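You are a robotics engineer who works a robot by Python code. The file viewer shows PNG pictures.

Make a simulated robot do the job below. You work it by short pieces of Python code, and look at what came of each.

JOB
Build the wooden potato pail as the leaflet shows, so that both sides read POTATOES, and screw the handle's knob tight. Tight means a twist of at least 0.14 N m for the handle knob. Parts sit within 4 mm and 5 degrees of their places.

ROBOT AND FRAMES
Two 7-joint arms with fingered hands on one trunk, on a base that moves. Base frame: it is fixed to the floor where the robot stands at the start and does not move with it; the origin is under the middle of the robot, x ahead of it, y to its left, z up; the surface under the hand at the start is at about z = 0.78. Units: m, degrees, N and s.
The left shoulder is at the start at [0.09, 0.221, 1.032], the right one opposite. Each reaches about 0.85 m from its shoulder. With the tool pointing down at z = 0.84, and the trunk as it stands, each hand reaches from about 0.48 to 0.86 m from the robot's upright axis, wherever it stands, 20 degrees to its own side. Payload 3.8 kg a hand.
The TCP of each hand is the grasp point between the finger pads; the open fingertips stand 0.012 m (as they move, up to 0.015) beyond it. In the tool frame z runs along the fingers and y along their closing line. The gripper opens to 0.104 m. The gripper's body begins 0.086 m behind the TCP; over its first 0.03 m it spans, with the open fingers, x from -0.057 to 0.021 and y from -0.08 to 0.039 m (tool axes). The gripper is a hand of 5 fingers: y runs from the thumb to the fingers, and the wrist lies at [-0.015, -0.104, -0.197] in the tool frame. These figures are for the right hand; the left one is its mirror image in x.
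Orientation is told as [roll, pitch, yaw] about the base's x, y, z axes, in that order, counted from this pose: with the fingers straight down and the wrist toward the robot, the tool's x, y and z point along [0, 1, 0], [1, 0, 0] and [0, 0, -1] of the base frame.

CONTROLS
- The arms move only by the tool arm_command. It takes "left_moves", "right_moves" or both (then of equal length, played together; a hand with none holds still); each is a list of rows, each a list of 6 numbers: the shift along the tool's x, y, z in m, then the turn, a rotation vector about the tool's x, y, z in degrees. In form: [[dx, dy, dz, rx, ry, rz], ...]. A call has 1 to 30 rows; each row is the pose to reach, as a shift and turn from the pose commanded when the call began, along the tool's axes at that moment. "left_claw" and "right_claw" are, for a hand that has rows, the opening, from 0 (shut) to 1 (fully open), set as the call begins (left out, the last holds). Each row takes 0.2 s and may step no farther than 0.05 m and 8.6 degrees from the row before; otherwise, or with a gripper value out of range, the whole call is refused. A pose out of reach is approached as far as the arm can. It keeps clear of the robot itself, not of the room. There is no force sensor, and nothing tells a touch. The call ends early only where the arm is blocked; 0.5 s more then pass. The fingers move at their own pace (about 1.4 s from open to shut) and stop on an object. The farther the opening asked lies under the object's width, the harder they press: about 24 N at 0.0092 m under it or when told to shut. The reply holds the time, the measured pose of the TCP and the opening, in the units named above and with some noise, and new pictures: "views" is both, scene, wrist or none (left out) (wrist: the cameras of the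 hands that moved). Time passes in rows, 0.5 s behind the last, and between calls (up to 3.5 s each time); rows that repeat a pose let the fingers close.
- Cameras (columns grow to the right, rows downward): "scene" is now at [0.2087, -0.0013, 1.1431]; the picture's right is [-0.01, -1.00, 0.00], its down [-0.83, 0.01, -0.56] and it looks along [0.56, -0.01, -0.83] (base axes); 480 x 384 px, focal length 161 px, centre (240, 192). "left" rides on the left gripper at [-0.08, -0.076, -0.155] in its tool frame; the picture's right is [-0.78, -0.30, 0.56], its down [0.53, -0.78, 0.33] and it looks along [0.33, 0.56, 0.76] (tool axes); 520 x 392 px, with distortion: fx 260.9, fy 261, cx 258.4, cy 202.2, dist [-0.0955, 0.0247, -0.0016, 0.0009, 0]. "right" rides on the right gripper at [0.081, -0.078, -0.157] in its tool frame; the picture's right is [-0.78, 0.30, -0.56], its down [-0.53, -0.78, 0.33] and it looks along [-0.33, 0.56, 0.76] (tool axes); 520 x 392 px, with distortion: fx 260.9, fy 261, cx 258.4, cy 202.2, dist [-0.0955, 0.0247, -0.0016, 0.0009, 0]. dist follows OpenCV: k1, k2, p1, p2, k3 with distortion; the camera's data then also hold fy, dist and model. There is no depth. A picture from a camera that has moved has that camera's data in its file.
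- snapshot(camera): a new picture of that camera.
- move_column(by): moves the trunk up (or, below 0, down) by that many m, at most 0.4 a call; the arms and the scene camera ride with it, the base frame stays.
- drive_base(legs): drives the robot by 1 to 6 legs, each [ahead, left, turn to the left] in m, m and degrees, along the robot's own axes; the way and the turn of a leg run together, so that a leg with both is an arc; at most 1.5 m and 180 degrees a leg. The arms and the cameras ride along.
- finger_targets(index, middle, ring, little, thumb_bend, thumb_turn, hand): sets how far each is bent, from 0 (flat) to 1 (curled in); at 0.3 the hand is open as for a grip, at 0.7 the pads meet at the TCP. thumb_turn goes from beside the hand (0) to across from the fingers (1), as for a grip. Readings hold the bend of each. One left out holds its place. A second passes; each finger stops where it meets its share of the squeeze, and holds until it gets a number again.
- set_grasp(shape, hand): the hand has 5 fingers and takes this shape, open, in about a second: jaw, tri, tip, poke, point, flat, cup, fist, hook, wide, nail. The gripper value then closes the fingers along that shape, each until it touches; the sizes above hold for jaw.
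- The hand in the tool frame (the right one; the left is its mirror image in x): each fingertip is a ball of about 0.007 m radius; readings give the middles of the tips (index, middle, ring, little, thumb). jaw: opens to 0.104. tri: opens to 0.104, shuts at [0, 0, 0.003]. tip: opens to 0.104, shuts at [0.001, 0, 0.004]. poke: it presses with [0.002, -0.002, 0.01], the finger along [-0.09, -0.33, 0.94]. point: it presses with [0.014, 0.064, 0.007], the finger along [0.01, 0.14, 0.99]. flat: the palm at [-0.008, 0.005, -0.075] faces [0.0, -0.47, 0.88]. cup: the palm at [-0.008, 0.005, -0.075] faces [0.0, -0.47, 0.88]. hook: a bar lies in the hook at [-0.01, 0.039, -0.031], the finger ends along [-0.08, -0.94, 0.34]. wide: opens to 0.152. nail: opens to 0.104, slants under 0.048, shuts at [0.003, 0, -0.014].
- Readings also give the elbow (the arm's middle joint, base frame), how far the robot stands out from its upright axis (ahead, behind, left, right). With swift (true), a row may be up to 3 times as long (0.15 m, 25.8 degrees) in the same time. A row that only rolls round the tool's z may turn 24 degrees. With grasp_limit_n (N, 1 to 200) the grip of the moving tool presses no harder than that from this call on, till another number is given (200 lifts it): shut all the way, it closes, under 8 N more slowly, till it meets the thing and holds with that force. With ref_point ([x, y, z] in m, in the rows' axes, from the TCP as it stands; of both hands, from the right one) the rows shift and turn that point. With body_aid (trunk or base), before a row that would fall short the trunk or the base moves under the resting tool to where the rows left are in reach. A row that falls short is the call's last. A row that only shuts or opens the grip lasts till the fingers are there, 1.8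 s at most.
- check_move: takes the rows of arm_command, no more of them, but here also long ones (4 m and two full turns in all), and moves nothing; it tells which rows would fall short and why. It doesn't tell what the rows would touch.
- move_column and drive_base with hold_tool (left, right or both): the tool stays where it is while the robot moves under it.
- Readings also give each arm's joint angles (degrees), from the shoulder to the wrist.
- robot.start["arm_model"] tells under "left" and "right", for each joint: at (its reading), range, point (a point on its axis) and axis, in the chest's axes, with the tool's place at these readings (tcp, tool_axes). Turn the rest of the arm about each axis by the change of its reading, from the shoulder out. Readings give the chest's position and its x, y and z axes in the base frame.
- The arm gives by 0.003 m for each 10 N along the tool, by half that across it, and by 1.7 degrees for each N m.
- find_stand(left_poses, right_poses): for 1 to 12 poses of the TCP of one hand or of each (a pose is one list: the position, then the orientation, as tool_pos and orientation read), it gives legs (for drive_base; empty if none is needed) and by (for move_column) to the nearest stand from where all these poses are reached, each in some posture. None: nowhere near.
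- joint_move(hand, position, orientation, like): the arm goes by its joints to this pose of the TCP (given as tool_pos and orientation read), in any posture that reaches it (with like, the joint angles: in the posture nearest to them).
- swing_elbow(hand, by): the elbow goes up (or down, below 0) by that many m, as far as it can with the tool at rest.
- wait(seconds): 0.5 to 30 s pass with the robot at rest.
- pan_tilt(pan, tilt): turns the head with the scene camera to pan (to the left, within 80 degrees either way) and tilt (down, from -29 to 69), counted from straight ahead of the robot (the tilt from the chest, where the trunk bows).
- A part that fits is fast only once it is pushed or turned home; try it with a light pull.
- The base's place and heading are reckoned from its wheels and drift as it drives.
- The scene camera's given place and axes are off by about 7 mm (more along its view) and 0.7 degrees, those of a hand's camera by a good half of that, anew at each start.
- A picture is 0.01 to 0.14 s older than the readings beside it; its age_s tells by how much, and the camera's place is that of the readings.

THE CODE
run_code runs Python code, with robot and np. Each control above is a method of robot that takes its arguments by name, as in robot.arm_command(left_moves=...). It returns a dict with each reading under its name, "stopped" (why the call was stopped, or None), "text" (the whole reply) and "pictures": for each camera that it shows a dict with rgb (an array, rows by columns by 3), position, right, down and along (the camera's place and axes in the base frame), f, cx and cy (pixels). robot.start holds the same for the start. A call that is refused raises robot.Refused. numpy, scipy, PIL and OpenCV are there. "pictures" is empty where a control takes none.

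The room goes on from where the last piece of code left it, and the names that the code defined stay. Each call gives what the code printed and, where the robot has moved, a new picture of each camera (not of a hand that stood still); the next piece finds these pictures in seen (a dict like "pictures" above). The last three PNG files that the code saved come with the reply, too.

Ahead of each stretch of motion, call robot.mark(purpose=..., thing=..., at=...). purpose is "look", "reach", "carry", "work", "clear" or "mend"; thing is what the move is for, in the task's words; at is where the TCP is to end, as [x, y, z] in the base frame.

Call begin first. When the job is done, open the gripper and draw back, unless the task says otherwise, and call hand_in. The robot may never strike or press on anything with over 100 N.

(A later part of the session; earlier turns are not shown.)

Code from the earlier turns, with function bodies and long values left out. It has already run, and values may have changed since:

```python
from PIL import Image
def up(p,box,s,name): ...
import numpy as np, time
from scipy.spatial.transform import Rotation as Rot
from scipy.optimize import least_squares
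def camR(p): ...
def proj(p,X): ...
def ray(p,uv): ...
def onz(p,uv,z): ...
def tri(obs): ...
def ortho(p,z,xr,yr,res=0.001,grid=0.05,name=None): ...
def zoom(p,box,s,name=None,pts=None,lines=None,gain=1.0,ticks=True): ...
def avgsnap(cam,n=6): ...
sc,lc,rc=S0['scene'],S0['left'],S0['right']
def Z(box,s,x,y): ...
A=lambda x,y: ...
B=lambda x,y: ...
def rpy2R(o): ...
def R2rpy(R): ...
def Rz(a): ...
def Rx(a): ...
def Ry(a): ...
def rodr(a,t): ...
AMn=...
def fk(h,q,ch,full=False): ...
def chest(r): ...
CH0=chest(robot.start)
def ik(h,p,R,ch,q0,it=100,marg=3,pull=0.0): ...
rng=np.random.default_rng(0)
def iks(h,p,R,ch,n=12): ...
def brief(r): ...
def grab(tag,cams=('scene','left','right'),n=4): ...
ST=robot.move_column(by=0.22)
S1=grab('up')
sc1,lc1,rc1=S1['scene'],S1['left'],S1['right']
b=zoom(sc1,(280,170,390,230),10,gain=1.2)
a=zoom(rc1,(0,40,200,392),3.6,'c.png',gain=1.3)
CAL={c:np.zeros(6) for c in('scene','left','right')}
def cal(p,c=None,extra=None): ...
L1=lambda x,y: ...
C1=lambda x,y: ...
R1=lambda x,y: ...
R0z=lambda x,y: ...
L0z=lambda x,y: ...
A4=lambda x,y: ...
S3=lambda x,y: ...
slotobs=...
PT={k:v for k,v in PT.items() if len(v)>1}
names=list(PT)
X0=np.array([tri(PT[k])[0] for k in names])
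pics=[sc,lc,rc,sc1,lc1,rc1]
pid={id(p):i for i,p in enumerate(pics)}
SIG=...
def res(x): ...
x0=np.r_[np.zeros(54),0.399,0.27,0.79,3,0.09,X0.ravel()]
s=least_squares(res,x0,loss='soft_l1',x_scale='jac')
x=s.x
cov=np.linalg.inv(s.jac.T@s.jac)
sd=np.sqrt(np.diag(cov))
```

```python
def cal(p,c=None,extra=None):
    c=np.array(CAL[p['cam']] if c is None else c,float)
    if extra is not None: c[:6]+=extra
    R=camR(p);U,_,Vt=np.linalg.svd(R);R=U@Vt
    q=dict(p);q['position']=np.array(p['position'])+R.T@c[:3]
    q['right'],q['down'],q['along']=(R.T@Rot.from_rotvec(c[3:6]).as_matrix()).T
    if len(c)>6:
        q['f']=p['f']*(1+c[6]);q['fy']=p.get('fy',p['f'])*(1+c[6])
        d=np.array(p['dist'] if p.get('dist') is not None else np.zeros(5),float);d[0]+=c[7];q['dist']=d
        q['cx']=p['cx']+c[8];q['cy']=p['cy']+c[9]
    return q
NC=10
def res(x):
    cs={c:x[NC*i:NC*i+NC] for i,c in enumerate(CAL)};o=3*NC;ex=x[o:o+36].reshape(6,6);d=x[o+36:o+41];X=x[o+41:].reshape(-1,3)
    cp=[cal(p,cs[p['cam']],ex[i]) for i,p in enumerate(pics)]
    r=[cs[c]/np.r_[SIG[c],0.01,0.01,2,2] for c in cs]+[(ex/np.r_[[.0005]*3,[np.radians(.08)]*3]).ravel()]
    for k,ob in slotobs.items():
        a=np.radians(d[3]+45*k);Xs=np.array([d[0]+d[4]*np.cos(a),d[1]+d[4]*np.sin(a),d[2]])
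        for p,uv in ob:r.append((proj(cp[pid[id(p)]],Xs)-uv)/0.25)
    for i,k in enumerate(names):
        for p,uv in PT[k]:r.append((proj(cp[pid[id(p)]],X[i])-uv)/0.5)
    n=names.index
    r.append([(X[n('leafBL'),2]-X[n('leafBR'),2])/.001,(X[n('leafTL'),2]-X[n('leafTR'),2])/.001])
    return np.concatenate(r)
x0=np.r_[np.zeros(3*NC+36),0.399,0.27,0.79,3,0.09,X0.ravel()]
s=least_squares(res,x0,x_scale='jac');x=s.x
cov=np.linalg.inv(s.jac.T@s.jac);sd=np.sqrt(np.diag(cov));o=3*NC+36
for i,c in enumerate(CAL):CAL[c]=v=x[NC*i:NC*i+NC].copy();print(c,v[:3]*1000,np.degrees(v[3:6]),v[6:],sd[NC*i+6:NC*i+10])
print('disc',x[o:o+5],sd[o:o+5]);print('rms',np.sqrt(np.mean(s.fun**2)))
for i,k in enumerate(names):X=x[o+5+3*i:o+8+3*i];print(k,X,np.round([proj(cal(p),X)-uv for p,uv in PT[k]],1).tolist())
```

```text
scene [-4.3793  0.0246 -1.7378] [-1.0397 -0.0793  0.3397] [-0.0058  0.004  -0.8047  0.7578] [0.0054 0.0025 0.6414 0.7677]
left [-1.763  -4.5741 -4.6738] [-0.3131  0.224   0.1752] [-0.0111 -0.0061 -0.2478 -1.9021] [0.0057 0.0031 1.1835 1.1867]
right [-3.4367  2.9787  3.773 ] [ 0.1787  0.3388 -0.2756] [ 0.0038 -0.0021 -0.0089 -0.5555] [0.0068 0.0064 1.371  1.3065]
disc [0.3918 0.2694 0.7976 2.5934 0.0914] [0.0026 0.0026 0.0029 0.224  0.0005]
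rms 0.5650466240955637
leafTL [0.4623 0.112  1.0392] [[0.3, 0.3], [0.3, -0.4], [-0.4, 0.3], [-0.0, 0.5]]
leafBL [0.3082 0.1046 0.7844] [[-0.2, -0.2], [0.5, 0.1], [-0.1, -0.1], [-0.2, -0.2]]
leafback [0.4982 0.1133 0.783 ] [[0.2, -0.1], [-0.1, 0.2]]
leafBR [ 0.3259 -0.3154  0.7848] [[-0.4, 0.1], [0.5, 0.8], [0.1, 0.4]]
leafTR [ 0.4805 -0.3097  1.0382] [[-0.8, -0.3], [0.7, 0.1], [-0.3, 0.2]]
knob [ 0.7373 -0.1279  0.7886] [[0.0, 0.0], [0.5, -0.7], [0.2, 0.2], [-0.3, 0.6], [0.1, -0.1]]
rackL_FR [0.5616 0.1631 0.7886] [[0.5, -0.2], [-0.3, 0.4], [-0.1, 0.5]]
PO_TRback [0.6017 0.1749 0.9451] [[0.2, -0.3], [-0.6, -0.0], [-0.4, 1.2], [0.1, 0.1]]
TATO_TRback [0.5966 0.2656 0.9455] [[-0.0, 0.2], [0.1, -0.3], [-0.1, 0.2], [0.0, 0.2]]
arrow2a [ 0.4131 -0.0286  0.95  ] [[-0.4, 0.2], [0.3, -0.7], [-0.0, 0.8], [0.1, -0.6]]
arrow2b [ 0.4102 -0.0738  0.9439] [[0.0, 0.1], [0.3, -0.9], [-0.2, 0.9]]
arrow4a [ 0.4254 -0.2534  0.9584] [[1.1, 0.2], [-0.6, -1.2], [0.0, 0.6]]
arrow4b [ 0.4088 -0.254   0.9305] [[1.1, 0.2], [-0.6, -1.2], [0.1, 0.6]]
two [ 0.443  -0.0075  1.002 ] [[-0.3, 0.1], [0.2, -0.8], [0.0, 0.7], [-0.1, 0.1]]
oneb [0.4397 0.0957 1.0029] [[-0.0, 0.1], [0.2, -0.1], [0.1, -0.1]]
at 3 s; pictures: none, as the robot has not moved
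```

```python
DISC=dict(c=np.array([0.3918,0.2694]),z=0.7976,a=2.6,r=0.091)
G=dict(Rs=0.091,Ro=0.096,Ri=0.086,al=22.0,H=0.155,hb=0.115,He=0.24)
def arc(R,z,a0,a1,n=13):
    a=np.radians(np.linspace(a0,a1,n));return np.c_[R*np.cos(a)-G['Rs'],R*np.sin(a),np.full(n,z)]
def seg(a,b,n=10): return np.linspace(a,b,n)
def stave_lines(ear=False):
    g=G;al=g['al'];H=g['H']
    L=[arc(g['Ro'],0,-al,al),arc(g['Ro']+.002,g['hb'],-al,al)]
    if not ear: L+=[arc(g['Ro'],H,-al,al),arc(g['Ri'],H,-al,al)]
    else: H=g['He']-0.02;L+=[arc(g['Ro'],g['He'],-al/2,al/2),arc(g['Ri'],g['He'],-al/2,al/2)]
    for s in(-al,al):
        L.append(seg(arc(g['Ro'],0,s,s,1)[0],arc(g['Ro'],H,s,s,1)[0]));L.append(seg(arc(g['Ro'],H,s,s,1)[0],arc(g['Ri'],H,s,s,1)[0]))
    return L
def xf(T,X): return np.asarray(X)@T[1].T+T[0]
ang=2.6;ey=Rz(ang)@[0,1,0]
p0=np.array([0.5925,0.2075,0.791])
RL=[(p0+ey*0.088*i,Rz(180+ang)) for i in range(4)]
lines=[xf(T,l) for i,T in enumerate(RL) for l in stave_lines(i==3)]
a=zoom(cal(lc),(180,125,370,275),6,lines=lines,gain=1.2,name='a.png')
a=zoom(cal(lc1),(215,180,395,300),6.5,lines=lines,gain=1.2,name='b.png')
a=zoom(cal(sc),(0,60,190,180),6,lines=lines,gain=1.2,name='c.png')
```

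```text
at 3 s; pictures: a.png, b.png, c.png
```

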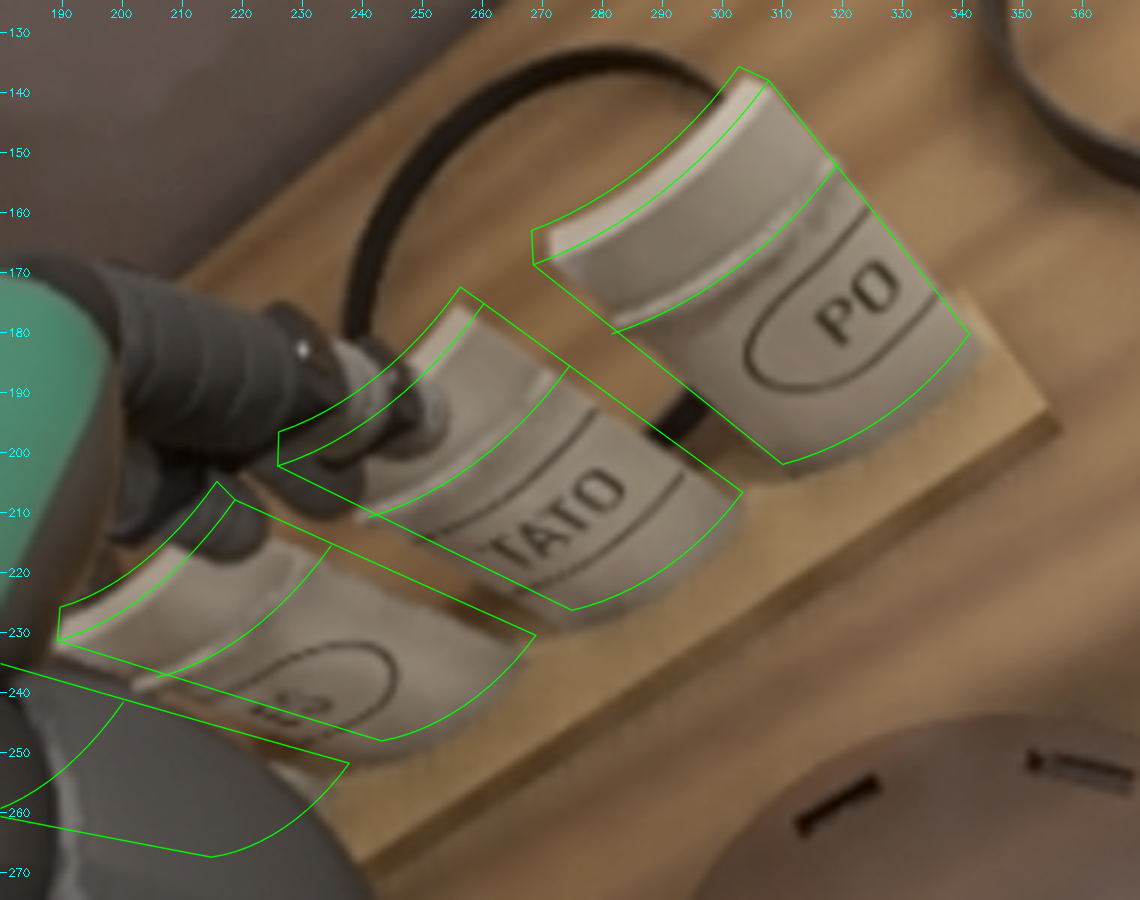

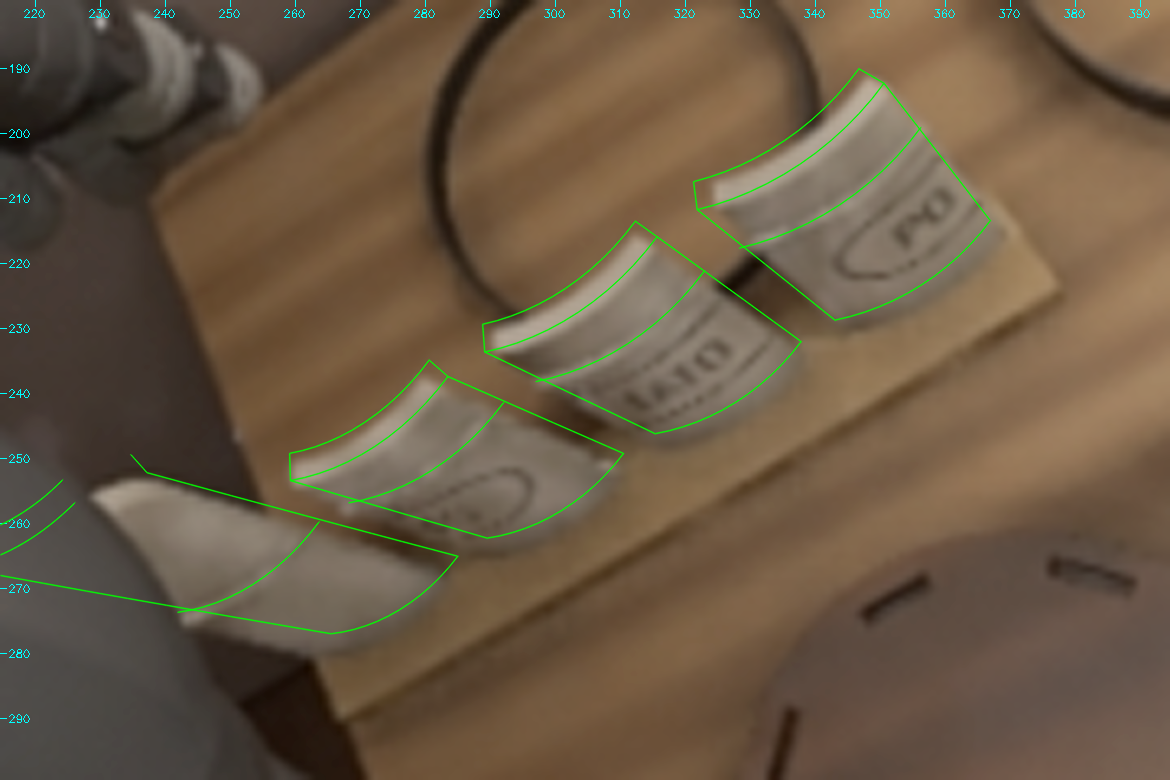

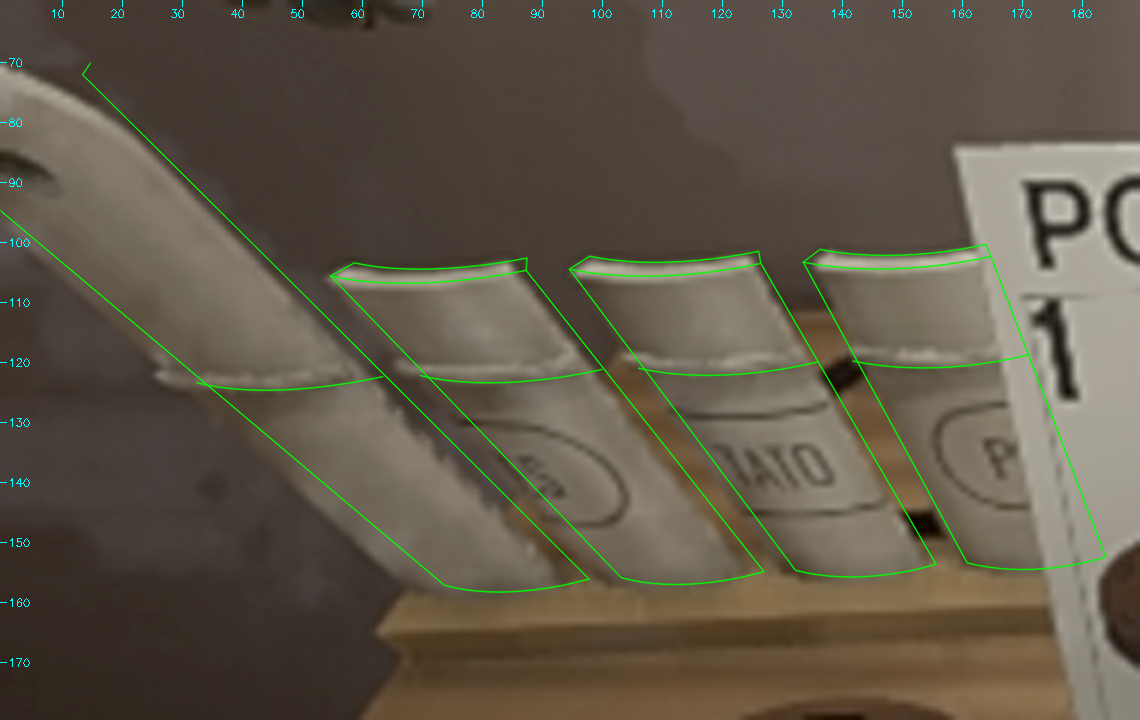

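```python
RR=[(np.array([0.612,-0.245,0.791])-ey*0.0905*i,Rz(180+ang)) for i in range(4)]
RL=[(np.array([0.589,0.2075,0.791])+ey*0.0905*i,Rz(180+ang)) for i in range(4)]
lines=[xf(T,l) for i,T in enumerate(RR) for l in stave_lines(i==3)]
a=zoom(cal(rc1),(170,215,300,305),8,lines=lines,gain=1.2);b=zoom(cal(sc1),(265,165,395,230),8,lines=lines,gain=1.2)
Image.fromarray(np.vstack([a,b])).save('a.png')
def pk(T,h): return [*(T[0][:2]),T[0][2]+h,0,0,ang]
def pl(d,h):
    phi=np.radians(180+ang+d);return [*(DISC['c']+0.085*np.array([np.cos(phi),np.sin(phi)])),DISC['z']+h,0,0,ang+d]
hs,he=0.135,0.22
def fs(**k):
    k={a:[[float(v) for v in p] for p in b] for a,b in k.items()}
    try: return robot.find_stand(**k)['text'].replace('\n','; ')
    except Exception as e: return str(e)
for d in(-180,-135,-90,-45,0,45,90,135):
    h=he if abs(d)==90 else hs
    print(d,'L:',fs(left_poses=[pl(d,h)]),'  R:',fs(right_poses=[pl(d,h)]))
for i in range(4):print(i,fs(left_poses=[pk(RL[i],he if i==3 else hs)]),fs(right_poses=[pk(RR[i],he if i==3 else hs)]))
```

```text
-180 L: legs: [[0.075, 0.0, 0.0]]; by: -0.1   R: legs: [[0.075, 0.15, 0.0], [0.0, 0.0, 15.0]]; by: -0.2
-135 L: legs: [[0.075, 0.0, 0.0]]; by: 0.0   R: legs: [[0.0, 0.225, 0.0], [0.0, 0.0, 30.0]]; by: -0.2
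-90 L: legs: []; by: 0.0   R: legs: [[0.0, 0.225, 0.0], [0.0, 0.0, 30.0]]; by: 0.0
-45 L: legs: []; by: 0.0   R: legs: [[0.0, 0.15, 0.0]]; by: -0.1
0 L: legs: []; by: 0.1   R: legs: [[0.0, 0.075, 0.0]]; by: 0.0
45 L: legs: []; by: 0.0   R: legs: []; by: 0.0
90 L: legs: []; by: 0.0   R: legs: []; by: 0.0
135 L: legs: []; by: -0.1   R: legs: [[0.075, 0.075, 0.0]]; by: -0.2
0 legs: []; by: 0.0 legs: []; by: -0.1
1 legs: []; by: 0.0 legs: []; by: -0.1
2 legs: []; by: -0.1 legs: [[0.075, 0.0, 0.0]]; by: 0.0
3 legs: [[0.0, 0.075, 0.0]]; by: 0.0 legs: [[0.075, -0.075, 0.0]]; by: 0.0
at 3 s; pictures: scene, a.png
```

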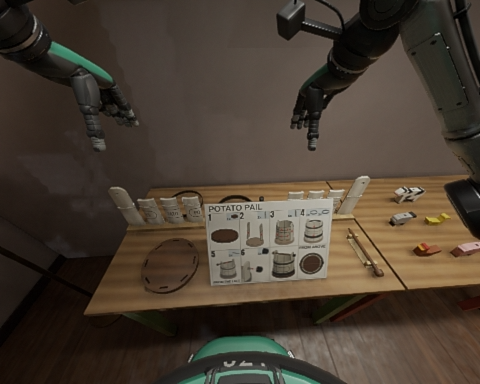

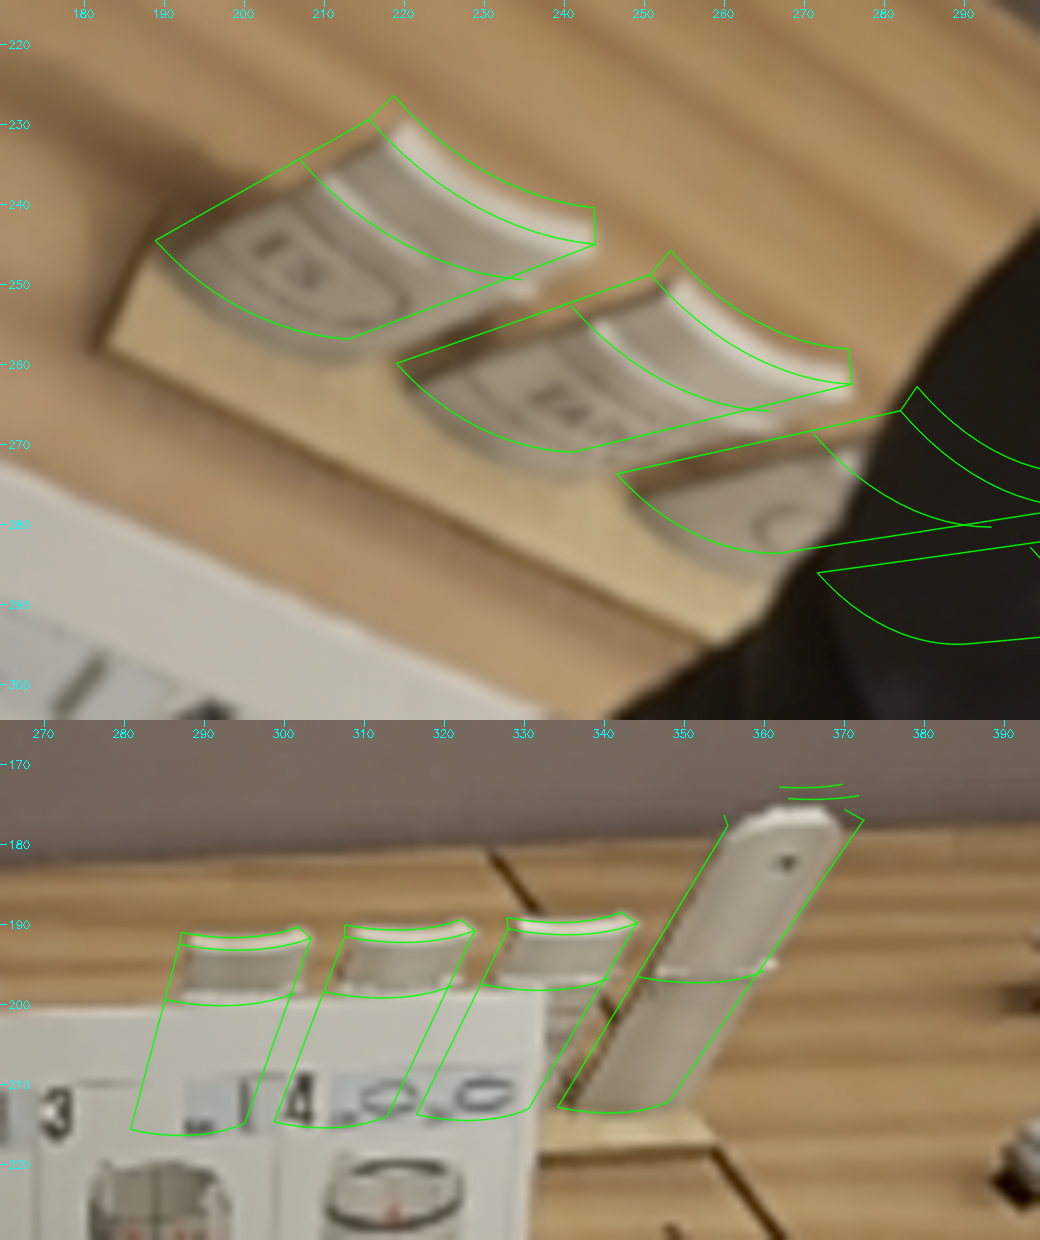

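```python
def brod(a,t):
    K=np.array([[0,-a[2],a[1]],[a[2],0,-a[0]],[-a[1],a[0],0]]);return np.eye(3)+np.sin(t)[:,None,None]*K+(1-np.cos(t))[:,None,None]*(K@K)
def bfk(h,q):
    m=AMn[h];N=len(q);R=np.tile(np.eye(3),(N,1,1));t=np.zeros((N,3));pts=[];axs=[]
    for i in range(7):
        pts.append(R@m['pt'][i]+t);axs.append(R@m['ax'][i])
        Ri=brod(m['ax'][i],np.radians(q[:,i]-m['at'][i]))
        t=t+np.einsum('nij,nj->ni',R,m['pt'][i]-Ri@m['pt'][i]);R=R@Ri
    return R@m['tcp']+t,R@m['Rt'],np.stack(pts,1),np.stack(axs,1)
def bik(h,p,R,q,it=40,marg=2,pull=0.15):
    # p,R in chest frame
    m=AMn[h];lo=m['rg'][:,0]+marg;hi=m['rg'][:,1]-marg;q=np.clip(q,lo,hi);mid=(lo+hi)/2
    for k in range(it):
        pp,RR_,pts,axs=bfk(h,q)
        e=np.c_[p-pp,0.25*Rot.from_matrix(R@RR_.transpose(0,2,1)).as_rotvec()]
        if k==it-1:break
        J=np.concatenate([np.cross(axs,pp[:,None]-pts),0.25*axs],2).transpose(0,2,1)
        free=np.ones(q.shape,bool)
        for _ in range(2):
            Jf=J*free[:,None];Jp=Jf.transpose(0,2,1)@np.linalg.inv(Jf@Jf.transpose(0,2,1)+2e-4*np.eye(6));dq=np.einsum('nij,nj->ni',Jp,e)
            if pull and k<it-7:
                u=(q-mid)/((hi-lo)/2);g=-pull*u**5*free;dq=dq+g-np.einsum('nij,nj->ni',Jp@Jf,g)
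            free&=~(((q<=lo+1e-6)&(dq<0))|((q>=hi-1e-6)&(dq>0)))
        s=np.maximum(np.abs(dq).max(1)/0.35,1)[:,None]
        q=np.clip(q+np.degrees(dq/s),lo,hi)
    return q,np.linalg.norm(e,axis=1),pts
CH1=chest(ST)
def chs(bx,by,hd,dz):
    f=dz/0.22;pos=CH0[0]*(1-f)+CH1[0]*f;pit=max(16.4+(2.0-16.4)*f,0)
    return (Rz(hd)@pos+[bx,by,0],Rz(hd)@Ry(pit))
def selfclear(pts,p):
    # crude: elbow, forearm, wrist away from trunk/head axis (chest frame)
    S=np.concatenate([pts[:,3:4]*(1-f)+pts[:,5:6]*f for f in(0,.33,.66,1)]+[pts[:,6:7],p[:,None]],1)
    d=np.hypot((S[...,0]-0.02)/1.0,S[...,1]/1.0)
    return np.where(S[...,2]<0.3,d,1).min(1)
def feas(h,poses,chl,ns=10):
    m=AMn[h];Pp=[];Rr=[]
    for ch in chl:
        for ps in poses:
            Pp.append(ch[1].T@(np.array(ps[:3])-ch[0]));Rr.append(ch[1].T@rpy2R(ps[3:]))
    Pp=np.repeat(Pp,ns,0);Rr=np.repeat(Rr,ns,0)
    q0=rng.uniform(m['rg'][:,0]*.6+m['rg'][:,1]*.4,m['rg'][:,0]*.2+m['rg'][:,1]*.8,(len(Pp),7));q0[:,4:]=rng.uniform(-110,110,(len(Pp),3));q0[:,2]=rng.uniform(-90,90,len(Pp))
    q,e,pts=bik(h,Pp,Rr,q0)
    mg=np.minimum(q-m['rg'][:,0],m['rg'][:,1]-q).min(1)
    ok=(e<1.5e-3)&(selfclear(pts,Pp)>0.19)
    mg=np.where(ok,mg,-1).reshape(len(chl),len(poses),ns);q=q.reshape(len(chl),len(poses),ns,7)
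    b=mg.argmax(2);return mg.max(2),np.take_along_axis(q,b[...,None,None],2)[:,:,0]
PLs=[pk(RL[i],he if i==3 else hs) for i in range(4)]+[pl(d,he if abs(d)==90 else hs) for d in(-90,-45,0,-135,-180)]
PRs=[pk(RR[i],he if i==3 else hs) for i in range(4)]+[pl(d,he if abs(d)==90 else hs) for d in(90,45,0,135,180)]
stands=[(bx,by,hd,dz) for bx in(0,0.06) for by in(0,0.1,0.2,0.3) for hd in(0,15) for dz in(0.05,0.14,0.22)]
t0=time.time();chl=[chs(*s) for s in stands]
mL,qL=feas('left',PLs,chl);mR,qR=feas('right',PRs,chl)
print('L: PO TATO ES ear | -90 -45 0 -135 -180 ;  R: ES TATO PO ear | 90 45 0 135 180')
for s,a,b in zip(stands,mL,mR):print(f'{str(s):24}',' '.join(f'{v:3.0f}' for v in a),' ||',' '.join(f'{v:3.0f}' for v in b))
print(time.time()-t0)
```

```text
L: PO TATO ES ear | -90 -45 0 -135 -180 ;  R: ES TATO PO ear | 90 45 0 135 180
(0, 0, 0, 0.05)           35  36  43  37  27   4  -1  18   6  ||  42  48  49  27  30  24  -1   7  -1
(0, 0, 0, 0.14)           43  44  50  56  32   8  -1  14   8  ||  48  56  59  34  32  25  -1  -1  -1
(0, 0, 0, 0.22)           56  57  63  63  40  18  -1  16   9  ||  63  64  59  44  29  26  -1  -1  -1
(0, 0, 15, 0.05)          46  42  48  50  22  11  -1   6   2  ||  30  37  48  47  37  21  11  32  -1
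(0, 0, 15, 0.14)          43  30  55  57  26  18  -1  14   2  ||  37  43  55  55  38  25  11  29  -1
(0, 0, 15, 0.22)          46  53  49  52  35  28   7  12  -1  ||  48  55  65  62  42  35  13  21  -1
(0, 0.1, 0, 0.05)         27  34  35  38  27  -1  -1  17   6  ||  48  46  54  18  36  14  -1  30  -1
(0, 0.1, 0, 0.14)         40  42  43  47  28  -1  -1  28   9  ||  52  67  54  -1   8  18  15  26  -1
(0, 0.1, 0, 0.22)         53  55  55  54  34   9  -1  28  10  ||  69  59  31  -1  44  27  12  16  -1
(0, 0.1, 15, 0.05)        41  48  36  35  24   2  -1  20   2  ||  37  45  37  38  23   2  -1  38   7
(0, 0.1, 15, 0.14)        38  44  58  47  30   9  -1  18   4  ||  43  53  56  37  24   7  23  39   4
(0, 0.1, 15, 0.22)        33  45  54  52  46  20   6  19  -1  ||  54  67  55  20  31  17  15  30  -1
(0, 0.2, 0, 0.05)         36  38  33  33  21  -1  -1  24   9  ||  52  48  29  -1  27  -1  -1  30   5
(0, 0.2, 0, 0.14)         42  41  41  40  22  -1  -1  31  11  ||  62  53  -1  -1  29   5  -1  37  -1
(0, 0.2, 0, 0.22)         40  50  53  48  29   6   5  31  11  ||  59  29  -1  -1  36  15  22  36  -1
(0, 0.2, 15, 0.05)        25  40  48  34  34  -1  -1  21   2  ||  46  48  43  -1  15  -1  -1  32  13
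(0, 0.2, 15, 0.14)        23  38  42  41  36   6   4  23   2  ||  48  52  31  -1  16  -1  -1  42  15
(0, 0.2, 15, 0.22)        17  30  44  56  43  17  13  29  -1  ||  67  54  -1  -1  22   5  14  42  17
(0, 0.3, 0, 0.05)         30  36  32  35  22  -1  -1  26   8  ||  30  24  -1  -1  24  -1  -1  24   9
(0, 0.3, 0, 0.14)         27  31  34  30  23  -1  -1  36   9  ||  52  -1  -1  -1  26  -1  -1  28   9
(0, 0.3, 0, 0.22)         21  39  53  41  30  11  18  37  -1  ||  27  -1  -1  -1  32   9   7  33   7
(0, 0.3, 15, 0.05)         6  24  39  40  35   6  -1  23  -1  ||  48  40  -1  -1  13  -1  -1  21   6
(0, 0.3, 15, 0.14)         3  22  36  46  32  11  -1  28  -1  ||  35  27  -1  -1  14  -1  -1  34  16
(0, 0.3, 15, 0.22)        -1  16  32  46  24  21  24  20  -1  ||  52  -1  -1  -1  20  -1  -1  37  17
(0.06, 0, 0, 0.05)        21  23  29  44  26  -1  -1  15  12  ||  27  33  44  41  34  -1  -1  14  -1
(0.06, 0, 0, 0.14)        29  30  36  46  27  -1  -1  23  11  ||  35  41  51  56  32  23  -1  12  -1
(0.06, 0, 0, 0.22)        40  41  47  53  33  10  -1  25  17  ||  47  53  64  56  31  26  -1   3  -1
(0.06, 0, 15, 0.05)       35  36  32  43  24   2  -1  14  -1  ||  16  24  36  41  27  -1   4  39  -1
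(0.06, 0, 15, 0.14)       37  44  50  51  30   8  -1  19   8  ||  23  30  41  43   3  20   4  36  -1
(0.06, 0, 15, 0.22)       55  56  63  63  38  18  -1  15   8  ||  34  40  51  49  34  29   4  30  -1
(0.06, 0.1, 0, 0.05)      21  20  21  31  15  -1  -1  24   8  ||  33  44  55  39  25  -1  -1  35  -1
(0.06, 0.1, 0, 0.14)      32  28  28  33  15  -1  -1  24  16  ||  41  37  65  48  26  10  -1  30  -1
(0.06, 0.1, 0, 0.22)      42  36  40  28  21  -1  -1  30  17  ||  52  61  43  34  31  19   4  28  -1
(0.06, 0.1, 15, 0.05)     37  34  34  43  26  -1  -1  14   8  ||  24  37  39  43  13  -1  -1  34  15
(0.06, 0.1, 15, 0.14)     40  35  42  44  27  -1  -1  26  11  ||  30  41  38  49  13  -1  -1  46  11
(0.06, 0.1, 15, 0.22)     42  48  55  45  34   9  -1  25  11  ||  40  52  51  45  19  11  14  38  13
(0.06, 0.2, 0, 0.05)      33  24  20  24   9  -1  -1  28  12  ||  45  55  53  -1  15  -1  -1  35  14
(0.06, 0.2, 0, 0.14)      31  32  27  26   9  -1  -1  31  15  ||  52  68  44  -1  16  -1  -1  39  14
(0.06, 0.2, 0, 0.22)      40  42  38  33  16  -1  -1  28  22  ||  64  58  -1  -1  22   6  -1  36  11
(0.06, 0.2, 15, 0.05)     31  38  34  36  21  -1  -1  24  10  ||  34  37  44  -1   4  -1  -1  29  16
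(0.06, 0.2, 15, 0.14)     30  39  41  40  22  -1  -1  27  12  ||  40  40  37  -1   4  -1  -1  36  20
(0.06, 0.2, 15, 0.22)     26  42  53  48  28   6  -1  31  12  ||  52  36  41  -1  10  -1  -1  37  19
(0.06, 0.3, 0, 0.05)      32  34  24  23  10  -1  -1  33  17  ||  55  44  -1  -1  12  -1  -1  29  13
(0.06, 0.3, 0, 0.14)      31  37  31  25  10  -1  -1  32  18  ||  66  42  -1  -1  12  -1  -1  33  20
(0.06, 0.3, 0, 0.22)      28  31  43  32  16  -1  -1  42  18  ||  57  -1  -1  -1  19  -1  -1  33  19
(0.06, 0.3, 15, 0.05)     12  30  39  37  22  -1  -1  29   9  ||  36  44  -1  -1   2  -1  -1  23  14
(0.06, 0.3, 15, 0.14)     11  28  33  39  23  -1  -1  35   5  ||  42  43  -1  -1  -1  -1  -1  30  17
(0.06, 0.3, 15, 0.22)      8  26  41  45  29  10  -1  31  -1  ||  47  38  -1  -1   7  -1  -1  41  21
4.209851026535034
at 3 s; pictures: none, as the robot has not moved
```

```python
from scipy.spatial.transform import Slerp
from scipy.spatial import cKDTree
def meas(h,r=None):
    r=r or ST;return (np.array(r[h+'_tool_pos'],float),rpy2R(r[h+'_orientation']))
CMD={h:meas(h) for h in('left','right')}
def sync(h=None):
    for k in([h] if h else CMD):CMD[k]=meas(k)
def pose(p,o): return (np.array(p,float),rpy2R(o))
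def sh(T,d): return (T[0]+np.array(d,float),T[1])
def mul(A,B): return (A[0]+A[1]@B[0],A[1]@B[1])
def inv(A): return (-A[1].T@A[0],A[1].T)
def ang_(A,B): return np.degrees(Rot.from_matrix(A.T@B).magnitude())
def lerp(A,B,f): return (A[0]*(1-f)+B[0]*f,A[1]@Rot.from_rotvec(f*Rot.from_matrix(A[1].T@B[1]).as_rotvec()).as_matrix())
def dense(W,blend):
    n=len(W);out=[W[0]]
    L=[max(np.linalg.norm(W[i+1][0]-W[i][0]),ang_(W[i][1],W[i+1][1])*0.003,1e-6) for i in range(n-1)]
    cur=W[0]
    for i in range(1,n):
        if i<n-1:
            b=blend[i-1] if np.ndim(blend) else blend
            a=lerp(W[i],W[i-1],min(b/L[i-1],.5));c=lerp(W[i],W[i+1],min(b/L[i],.5))
            out+=[lerp(cur,a,f) for f in np.linspace(0,1,21)[1:]]
            out+=[lerp(lerp(a,W[i],f),lerp(W[i],c,f),f) for f in np.linspace(0,1,21)[1:]];cur=c
        else: out+=[lerp(cur,W[i],f) for f in np.linspace(0,1,21)[1:]]
    return out
def path(h,W,v=0.04,w=7.0,blend=0.06,n=None,start=None,ease=True):
    D=dense([start or CMD[h]]+list(W),blend)
    s=np.r_[0,np.cumsum([max(np.linalg.norm(b[0]-a[0])/v,ang_(a[1],b[1])/w,1e-9) for a,b in zip(D,D[1:])])]
    S=s[-1]
    N=n or max(int(np.ceil(S+(2 if ease and S>2 else 0))),1)
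    u=np.ones(N)
    if ease and N>=5:u[[0,-1]]=0.35;u[[1,-2]]=0.7
    t=np.cumsum(u)/u.sum()*S;out=[]
    for x in t:
        i=min(np.searchsorted(s,x,'right')-1,len(D)-2);out.append(lerp(D[i],D[i+1],np.clip((x-s[i])/(s[i+1]-s[i]),0,1)))
    return out
def rows(T0,Ps): return [[float(v) for v in np.r_[T0[1].T@(p-T0[0]),np.degrees(Rot.from_matrix(T0[1].T@R).as_rotvec())]] for p,R in Ps]
def chk(h,Ps,step=1):
    Ps=Ps[step-1::step]+([Ps[-1]] if len(Ps)%step else [])
    if len(Ps)>30: Ps=[Ps[i] for i in np.linspace(0,len(Ps)-1,30).round().astype(int)]
    return robot.check_move(**{h+'_moves':rows(CMD[h],Ps)})['text']
def show(hs=('left','right')):
    print('t',ST['t'],'stopped',ST['stopped'],'base',ST['robot x, y, heading'],'chest',ST['chest position'])
    for h in hs:
        m=meas(h);print(' ',h,ST[h+'_tool_pos'],ST[h+'_orientation'],'open',ST[h+'_opening'],'err mm',np.round((m[0]-CMD[h][0])*1e3,1),'deg',np.round(np.degrees(Rot.from_matrix(m[1]@CMD[h][1].T).as_rotvec()),1),'q',ST[h+'_joint angles'])
def go(left=None,right=None,lc_=None,rc_=None,quiet=False,**kw):
    global ST
    Ps={h:list(p) for h,p in(('left',left),('right',right)) if p};N=max(len(p) for p in Ps.values())
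    for h in Ps:Ps[h]+=[Ps[h][-1]]*(N-len(Ps[h]))
    nch=int(np.ceil(N/30));sz=int(np.ceil(N/nch))
    for i in range(0,N,sz):
        a={h+'_moves':rows(CMD[h],Ps[h][i:i+sz]) for h in Ps}
        if i==0:
            if lc_ is not None:a['left_claw']=float(lc_)
            if rc_ is not None:a['right_claw']=float(rc_)
        ST=robot.arm_command(**a,**kw)
        for h in Ps:CMD[h]=Ps[h][i:i+sz][-1]
        if ST['stopped']:
            print('STOPPED',ST['stopped']);show(Ps);[sync(h) for h in Ps];return False
    if not quiet:show(Ps)
    return True
def go1(h,Ps,claw=None,**kw): return go(**{h:Ps,h[0]+'c_':claw},**kw)
def mark(purpose,thing,T): robot.mark(purpose=purpose,thing=thing,at=[round(float(v),4) for v in (T[0] if isinstance(T,tuple) else T)])
def track(h,Ps,q=None,ch=None):
    ch=ch or chest(ST);q=np.array(ST[h+'_joint angles'] if q is None else q,float);out=[]
    for p,R in Ps:
        q,e=ik(h,p,R,ch,q,it=24,marg=1,pull=0.03);out.append((q.copy(),e))
    return out
preL=pose([0.578,0.479,1.065],[0,0,ang]);preR=pose([0.624,-0.517,1.065],[0,0,ang])
pL=path('left',[sh(preL,[0,0,.06]),preL]);pR=path('right',[sh(preR,[0,0,.06]),preR])
print(len(pL),len(pR))
eL=pose(pl(-90,he)[:3],pl(-90,he)[3:]);eR=pose(pl(90,he)[:3],pl(90,he)[3:])
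print(chk('left',path('left',[preL,sh(preL,[0,0,-.065]),preL,sh(eL,[0,0,.05]),eL])))
print(chk('right',path('right',[preR,sh(preR,[0,0,-.065]),preR,pose([0.58,-0.3,1.3],[0,0,30]),pose([0.42,0.17,1.3],[0,0,90]),eR])))
```

```text
12 14
every row is in reach
left fingertips at the last pose, as now bent (base frame): [[0.385, 0.296, 1.017], [0.402, 0.295, 1.016], [0.419, 0.295, 1.02], [0.434, 0.299, 1.039], [0.385, 0.413, 1.018]]
every row is in reach
right fingertips at the last pose, as now bent (base frame): [[0.387, 0.242, 1.015], [0.404, 0.244, 1.014], [0.421, 0.245, 1.019], [0.436, 0.243, 1.038], [0.398, 0.125, 1.016]]
at 3 s; pictures: scene
```

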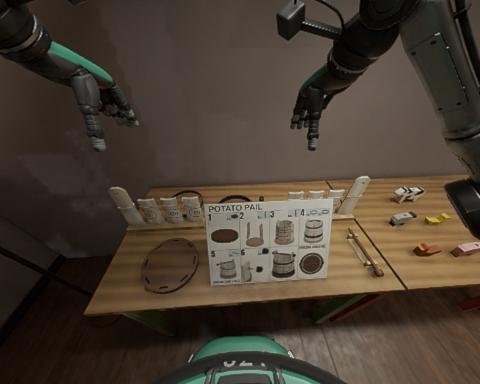

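```python
mark('reach','tall staves',preL)
ST=robot.set_grasp(shape='tri',hand='left');ST=robot.set_grasp(shape='tri',hand='right')
print(ST['left_fingertips'],ST['left_bend'])
pL=path('left',[sh(preL,[0,0,.06]),preL],n=14)
go(left=pL,right=pR,lc_=0.5,rc_=0.5)
print(ST['left_fingertips'],ST['left_bend'])
S2=grab('preEar')
zoom(S2['left'],(130,120,450,392),4,'a.png',gain=1.2)
zoom(S2['right'],(70,120,390,392),4,'b.png',gain=1.2)
```

```text
[[-0.0079, 0.0583, 0.0034], [0.0093, 0.0588, 0.0038], [0.025, -0.0076, -0.0555], [0.0359, -0.0085, -0.0611], [-0.0007, -0.0599, 0.002]] [0.31, 0.3, 0.95, 0.96, 0.3, 0.97]
t 8.4 stopped None base [-0.0002, -0.0001, -0.2] chest [-0.0183, 0.0005, 1.275]
  left [0.5779, 0.4769, 1.0671] [0.0, -0.1, 2.6] open 0.0516 err mm [-0.1 -2.1  2.1] deg [ 0.  -0.1 -0. ] q [54.7, 64.2, -38.7, 76.2, 67.1, -65.2, 6.0]
  right [0.6261, -0.5177, 1.0641] [0.0, -0.3, 2.9] open 0.0513 err mm [ 2.1 -0.7 -0.9] deg [ 0.  -0.3  0.3] q [67.8, 50.1, -38.1, 46.2, 67.1, -65.9, -18.6]
[[-0.0088, 0.0327, 0.0033], [0.0089, 0.033, 0.0044], [0.025, -0.0076, -0.0555], [0.0366, -0.0078, -0.0624], [0.0003, -0.0345, 0.003]] [0.5, 0.5, 0.95, 0.96, 0.51, 1.0]
at 8 s; pictures: scene, right, left, a.png, b.png
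```

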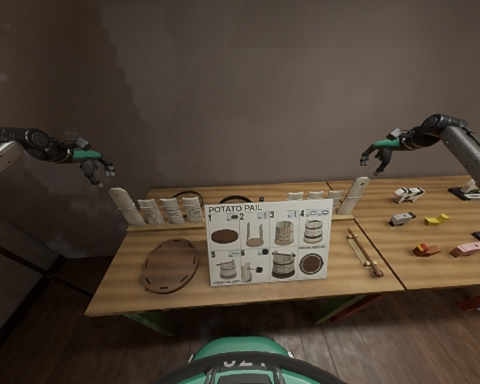

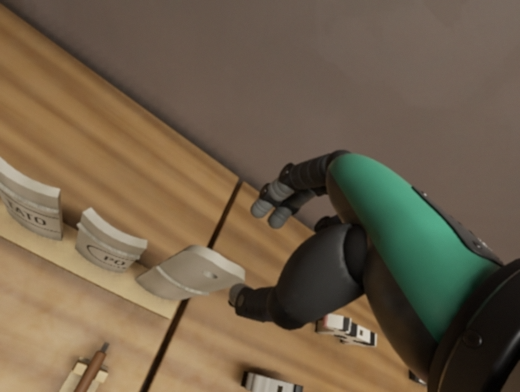

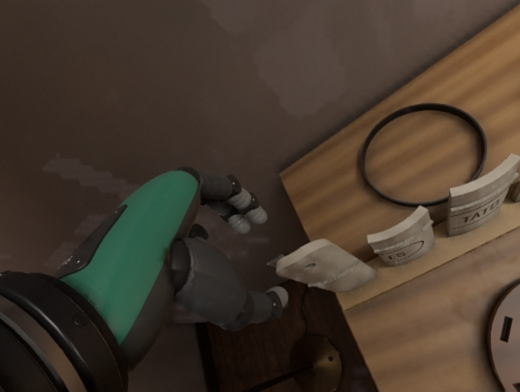

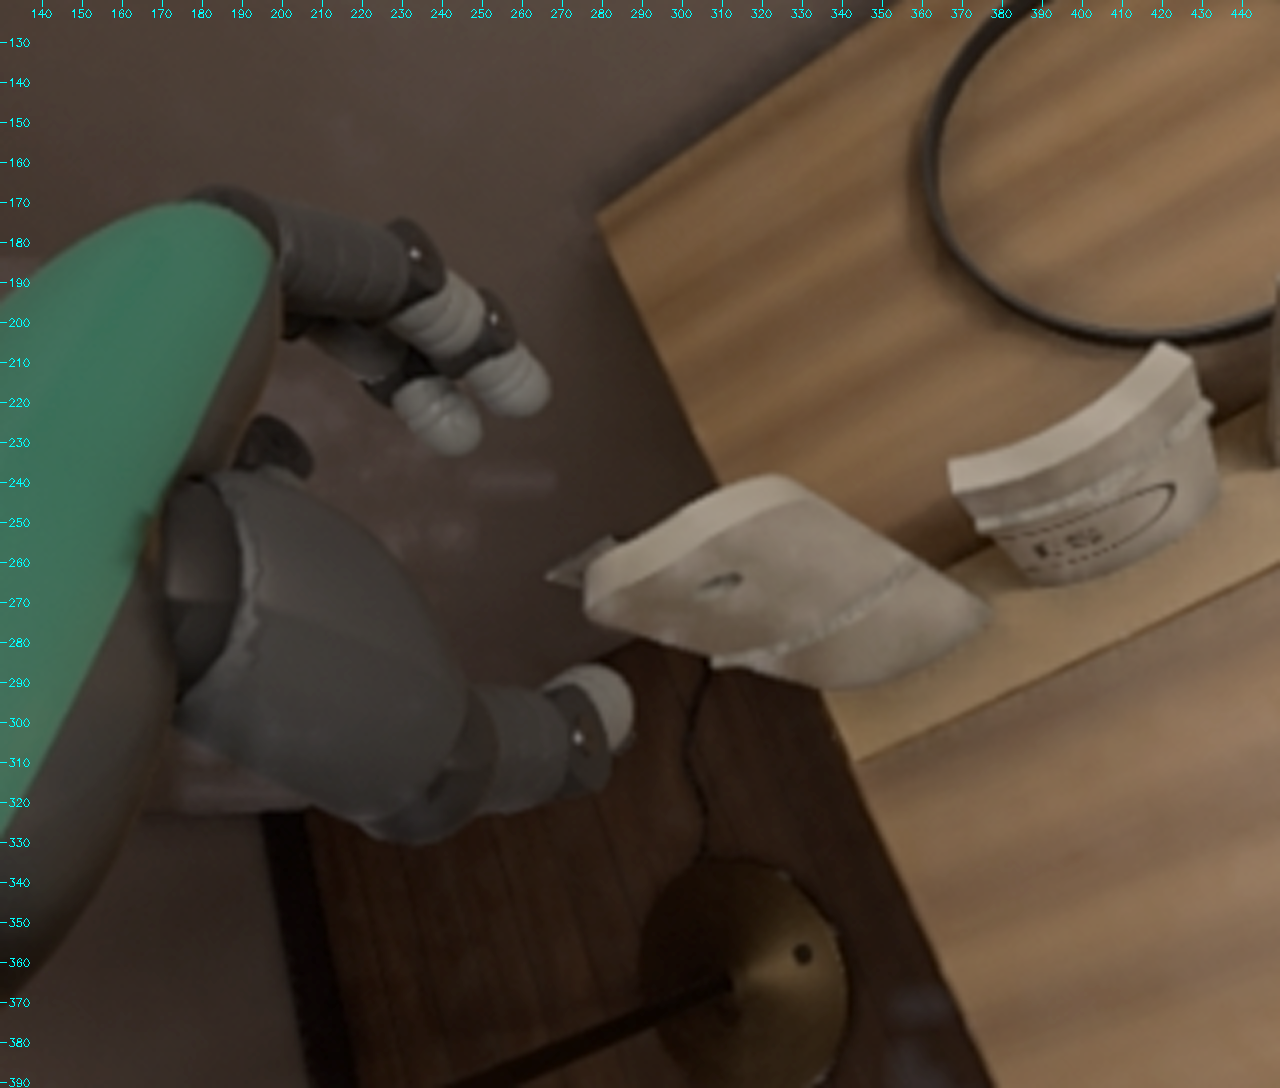

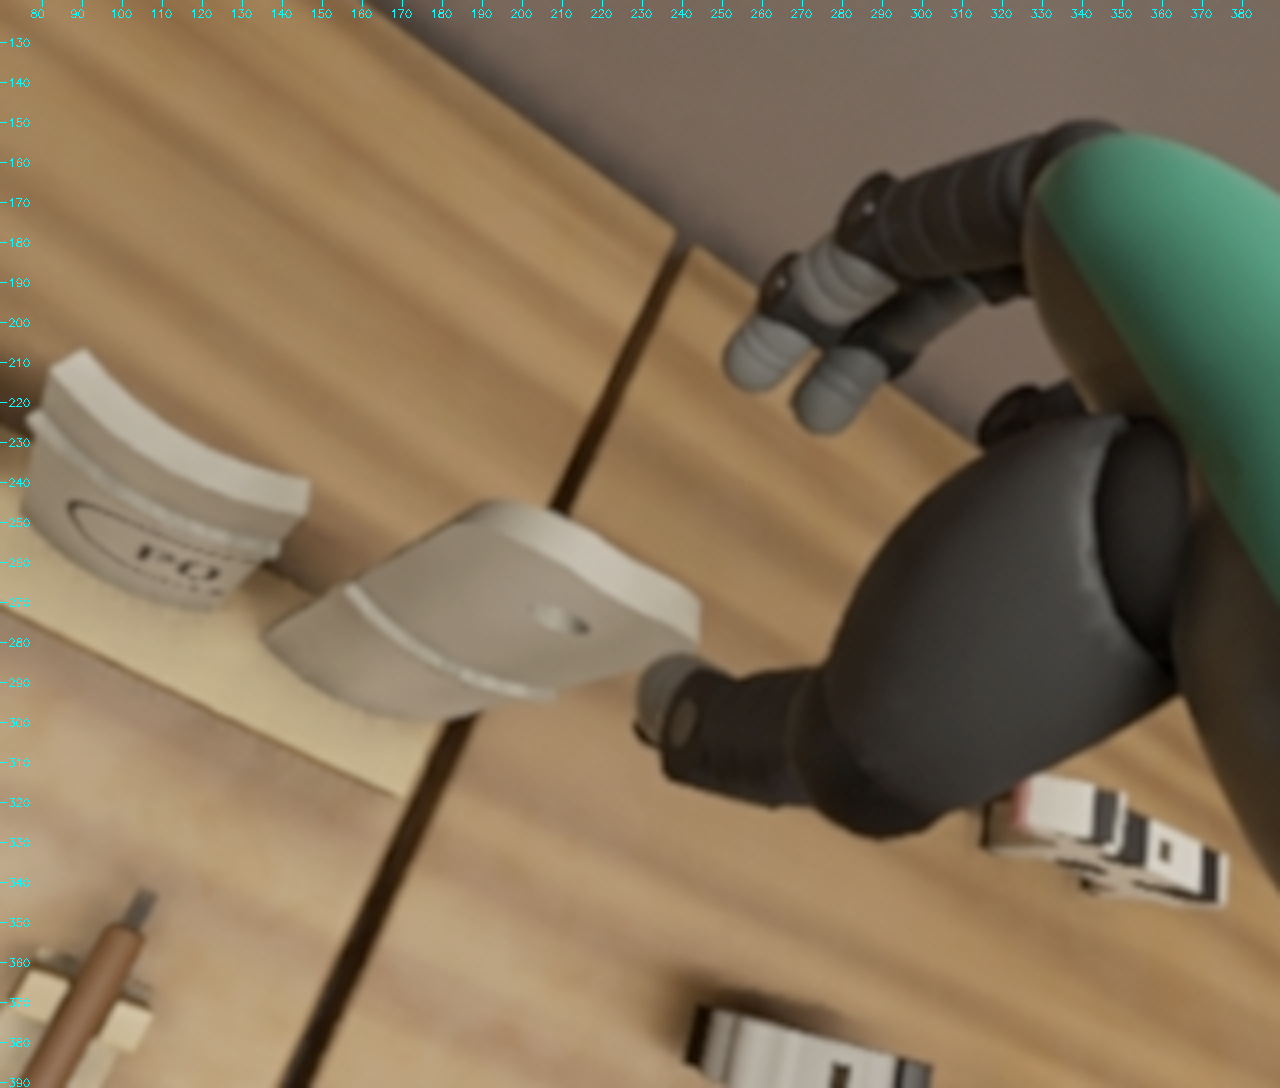

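```python
from scipy.ndimage import map_coordinates, gaussian_filter
sc2,lc2,rc2=S2['scene'],S2['left'],S2['right']
G=dict(Rs=0.091,Ro=0.0965,th=0.010,k=0.04,al=22.0,H=0.155,hb=0.117,bw=0.003,He=0.235,hh=0.205,rh=0.007)
def spt(g,dr,z,a):
    # dr: offset from the outer face (0 outer, -th inner)
    z,a=np.broadcast_arrays(np.asarray(z,float),np.radians(a));R=g['Ro']-g['k']*z+dr
    return np.stack([R*np.cos(a)-g['Rs'],R*np.sin(a),z],-1)
def scurves(g,ear=False,n=12):
    al=g['al'];H=g['H'];u=np.linspace(-1,1,n)*al*0.88;v=np.linspace(0.04,0.96,n);w=np.linspace(-0.25,-0.75,3)*g['th']
    top=g['He']-0.035 if ear else H
    c={'bot':spt(g,0,0,u),'oA':spt(g,0,v*top,-al),'oB':spt(g,0,v*top,al),'iA':spt(g,-g['th'],v*top,-al),'iB':spt(g,-g['th'],v*top,al),'bead':spt(g,g['bw'],g['hb'],u)}
    if not ear:c.update(to=spt(g,0,H,u),ti=spt(g,-g['th'],H,u),tA=spt(g,w,H+0*w,-al),tB=spt(g,w,H+0*w,al))
    else:
        t=np.linspace(0,2*np.pi,17);c.update(to=spt(g,0,g['He'],u*0.4),ti=spt(g,-g['th'],g['He'],u*0.4),hole=spt(g,0,g['hh']+g['rh']*np.sin(t),np.degrees(g['rh']*np.cos(t)/0.088)))
    return c
U2=lambda x,y:Z((130,120),4,x,y); V2=lambda x,y:Z((70,120),4,x,y); L7=lambda x,y:Z((215,160),7,x,y); R8=lambda x,y:Z((170,215),8,x,y)
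zoom(lc2,(340,130,520,320),6.5,'a.png',gain=1.3)
zoom(rc2,(0,140,260,320),5,'b.png',gain=1.3)
def tipc(p,h):
    st=p['st'];T=meas(h,st);q=cal(p);L=[]
    for X in xf(T,np.array(st[h+'_fingertips'])[[0,1,4]]):
        d=X-q['position'];d/=np.linalg.norm(d);a=np.cross(d,[0,0,1.]);a/=np.linalg.norm(a);b=np.cross(d,a);t=np.linspace(0,6.3,25)[:,None]
        L.append(X+0.007*(a*np.cos(t)+b*np.sin(t)))
    return L
a=zoom(cal(lc2),(215,185,305,320),7,lines=tipc(lc2,'left'),gain=1.3);b=zoom(cal(rc2),(215,185,305,320),7,lines=tipc(rc2,'right'),gain=1.3)
Image.fromarray(np.hstack([a,b])).save('c.png')
```

```text
at 8 s; pictures: a.png, b.png, c.png
```

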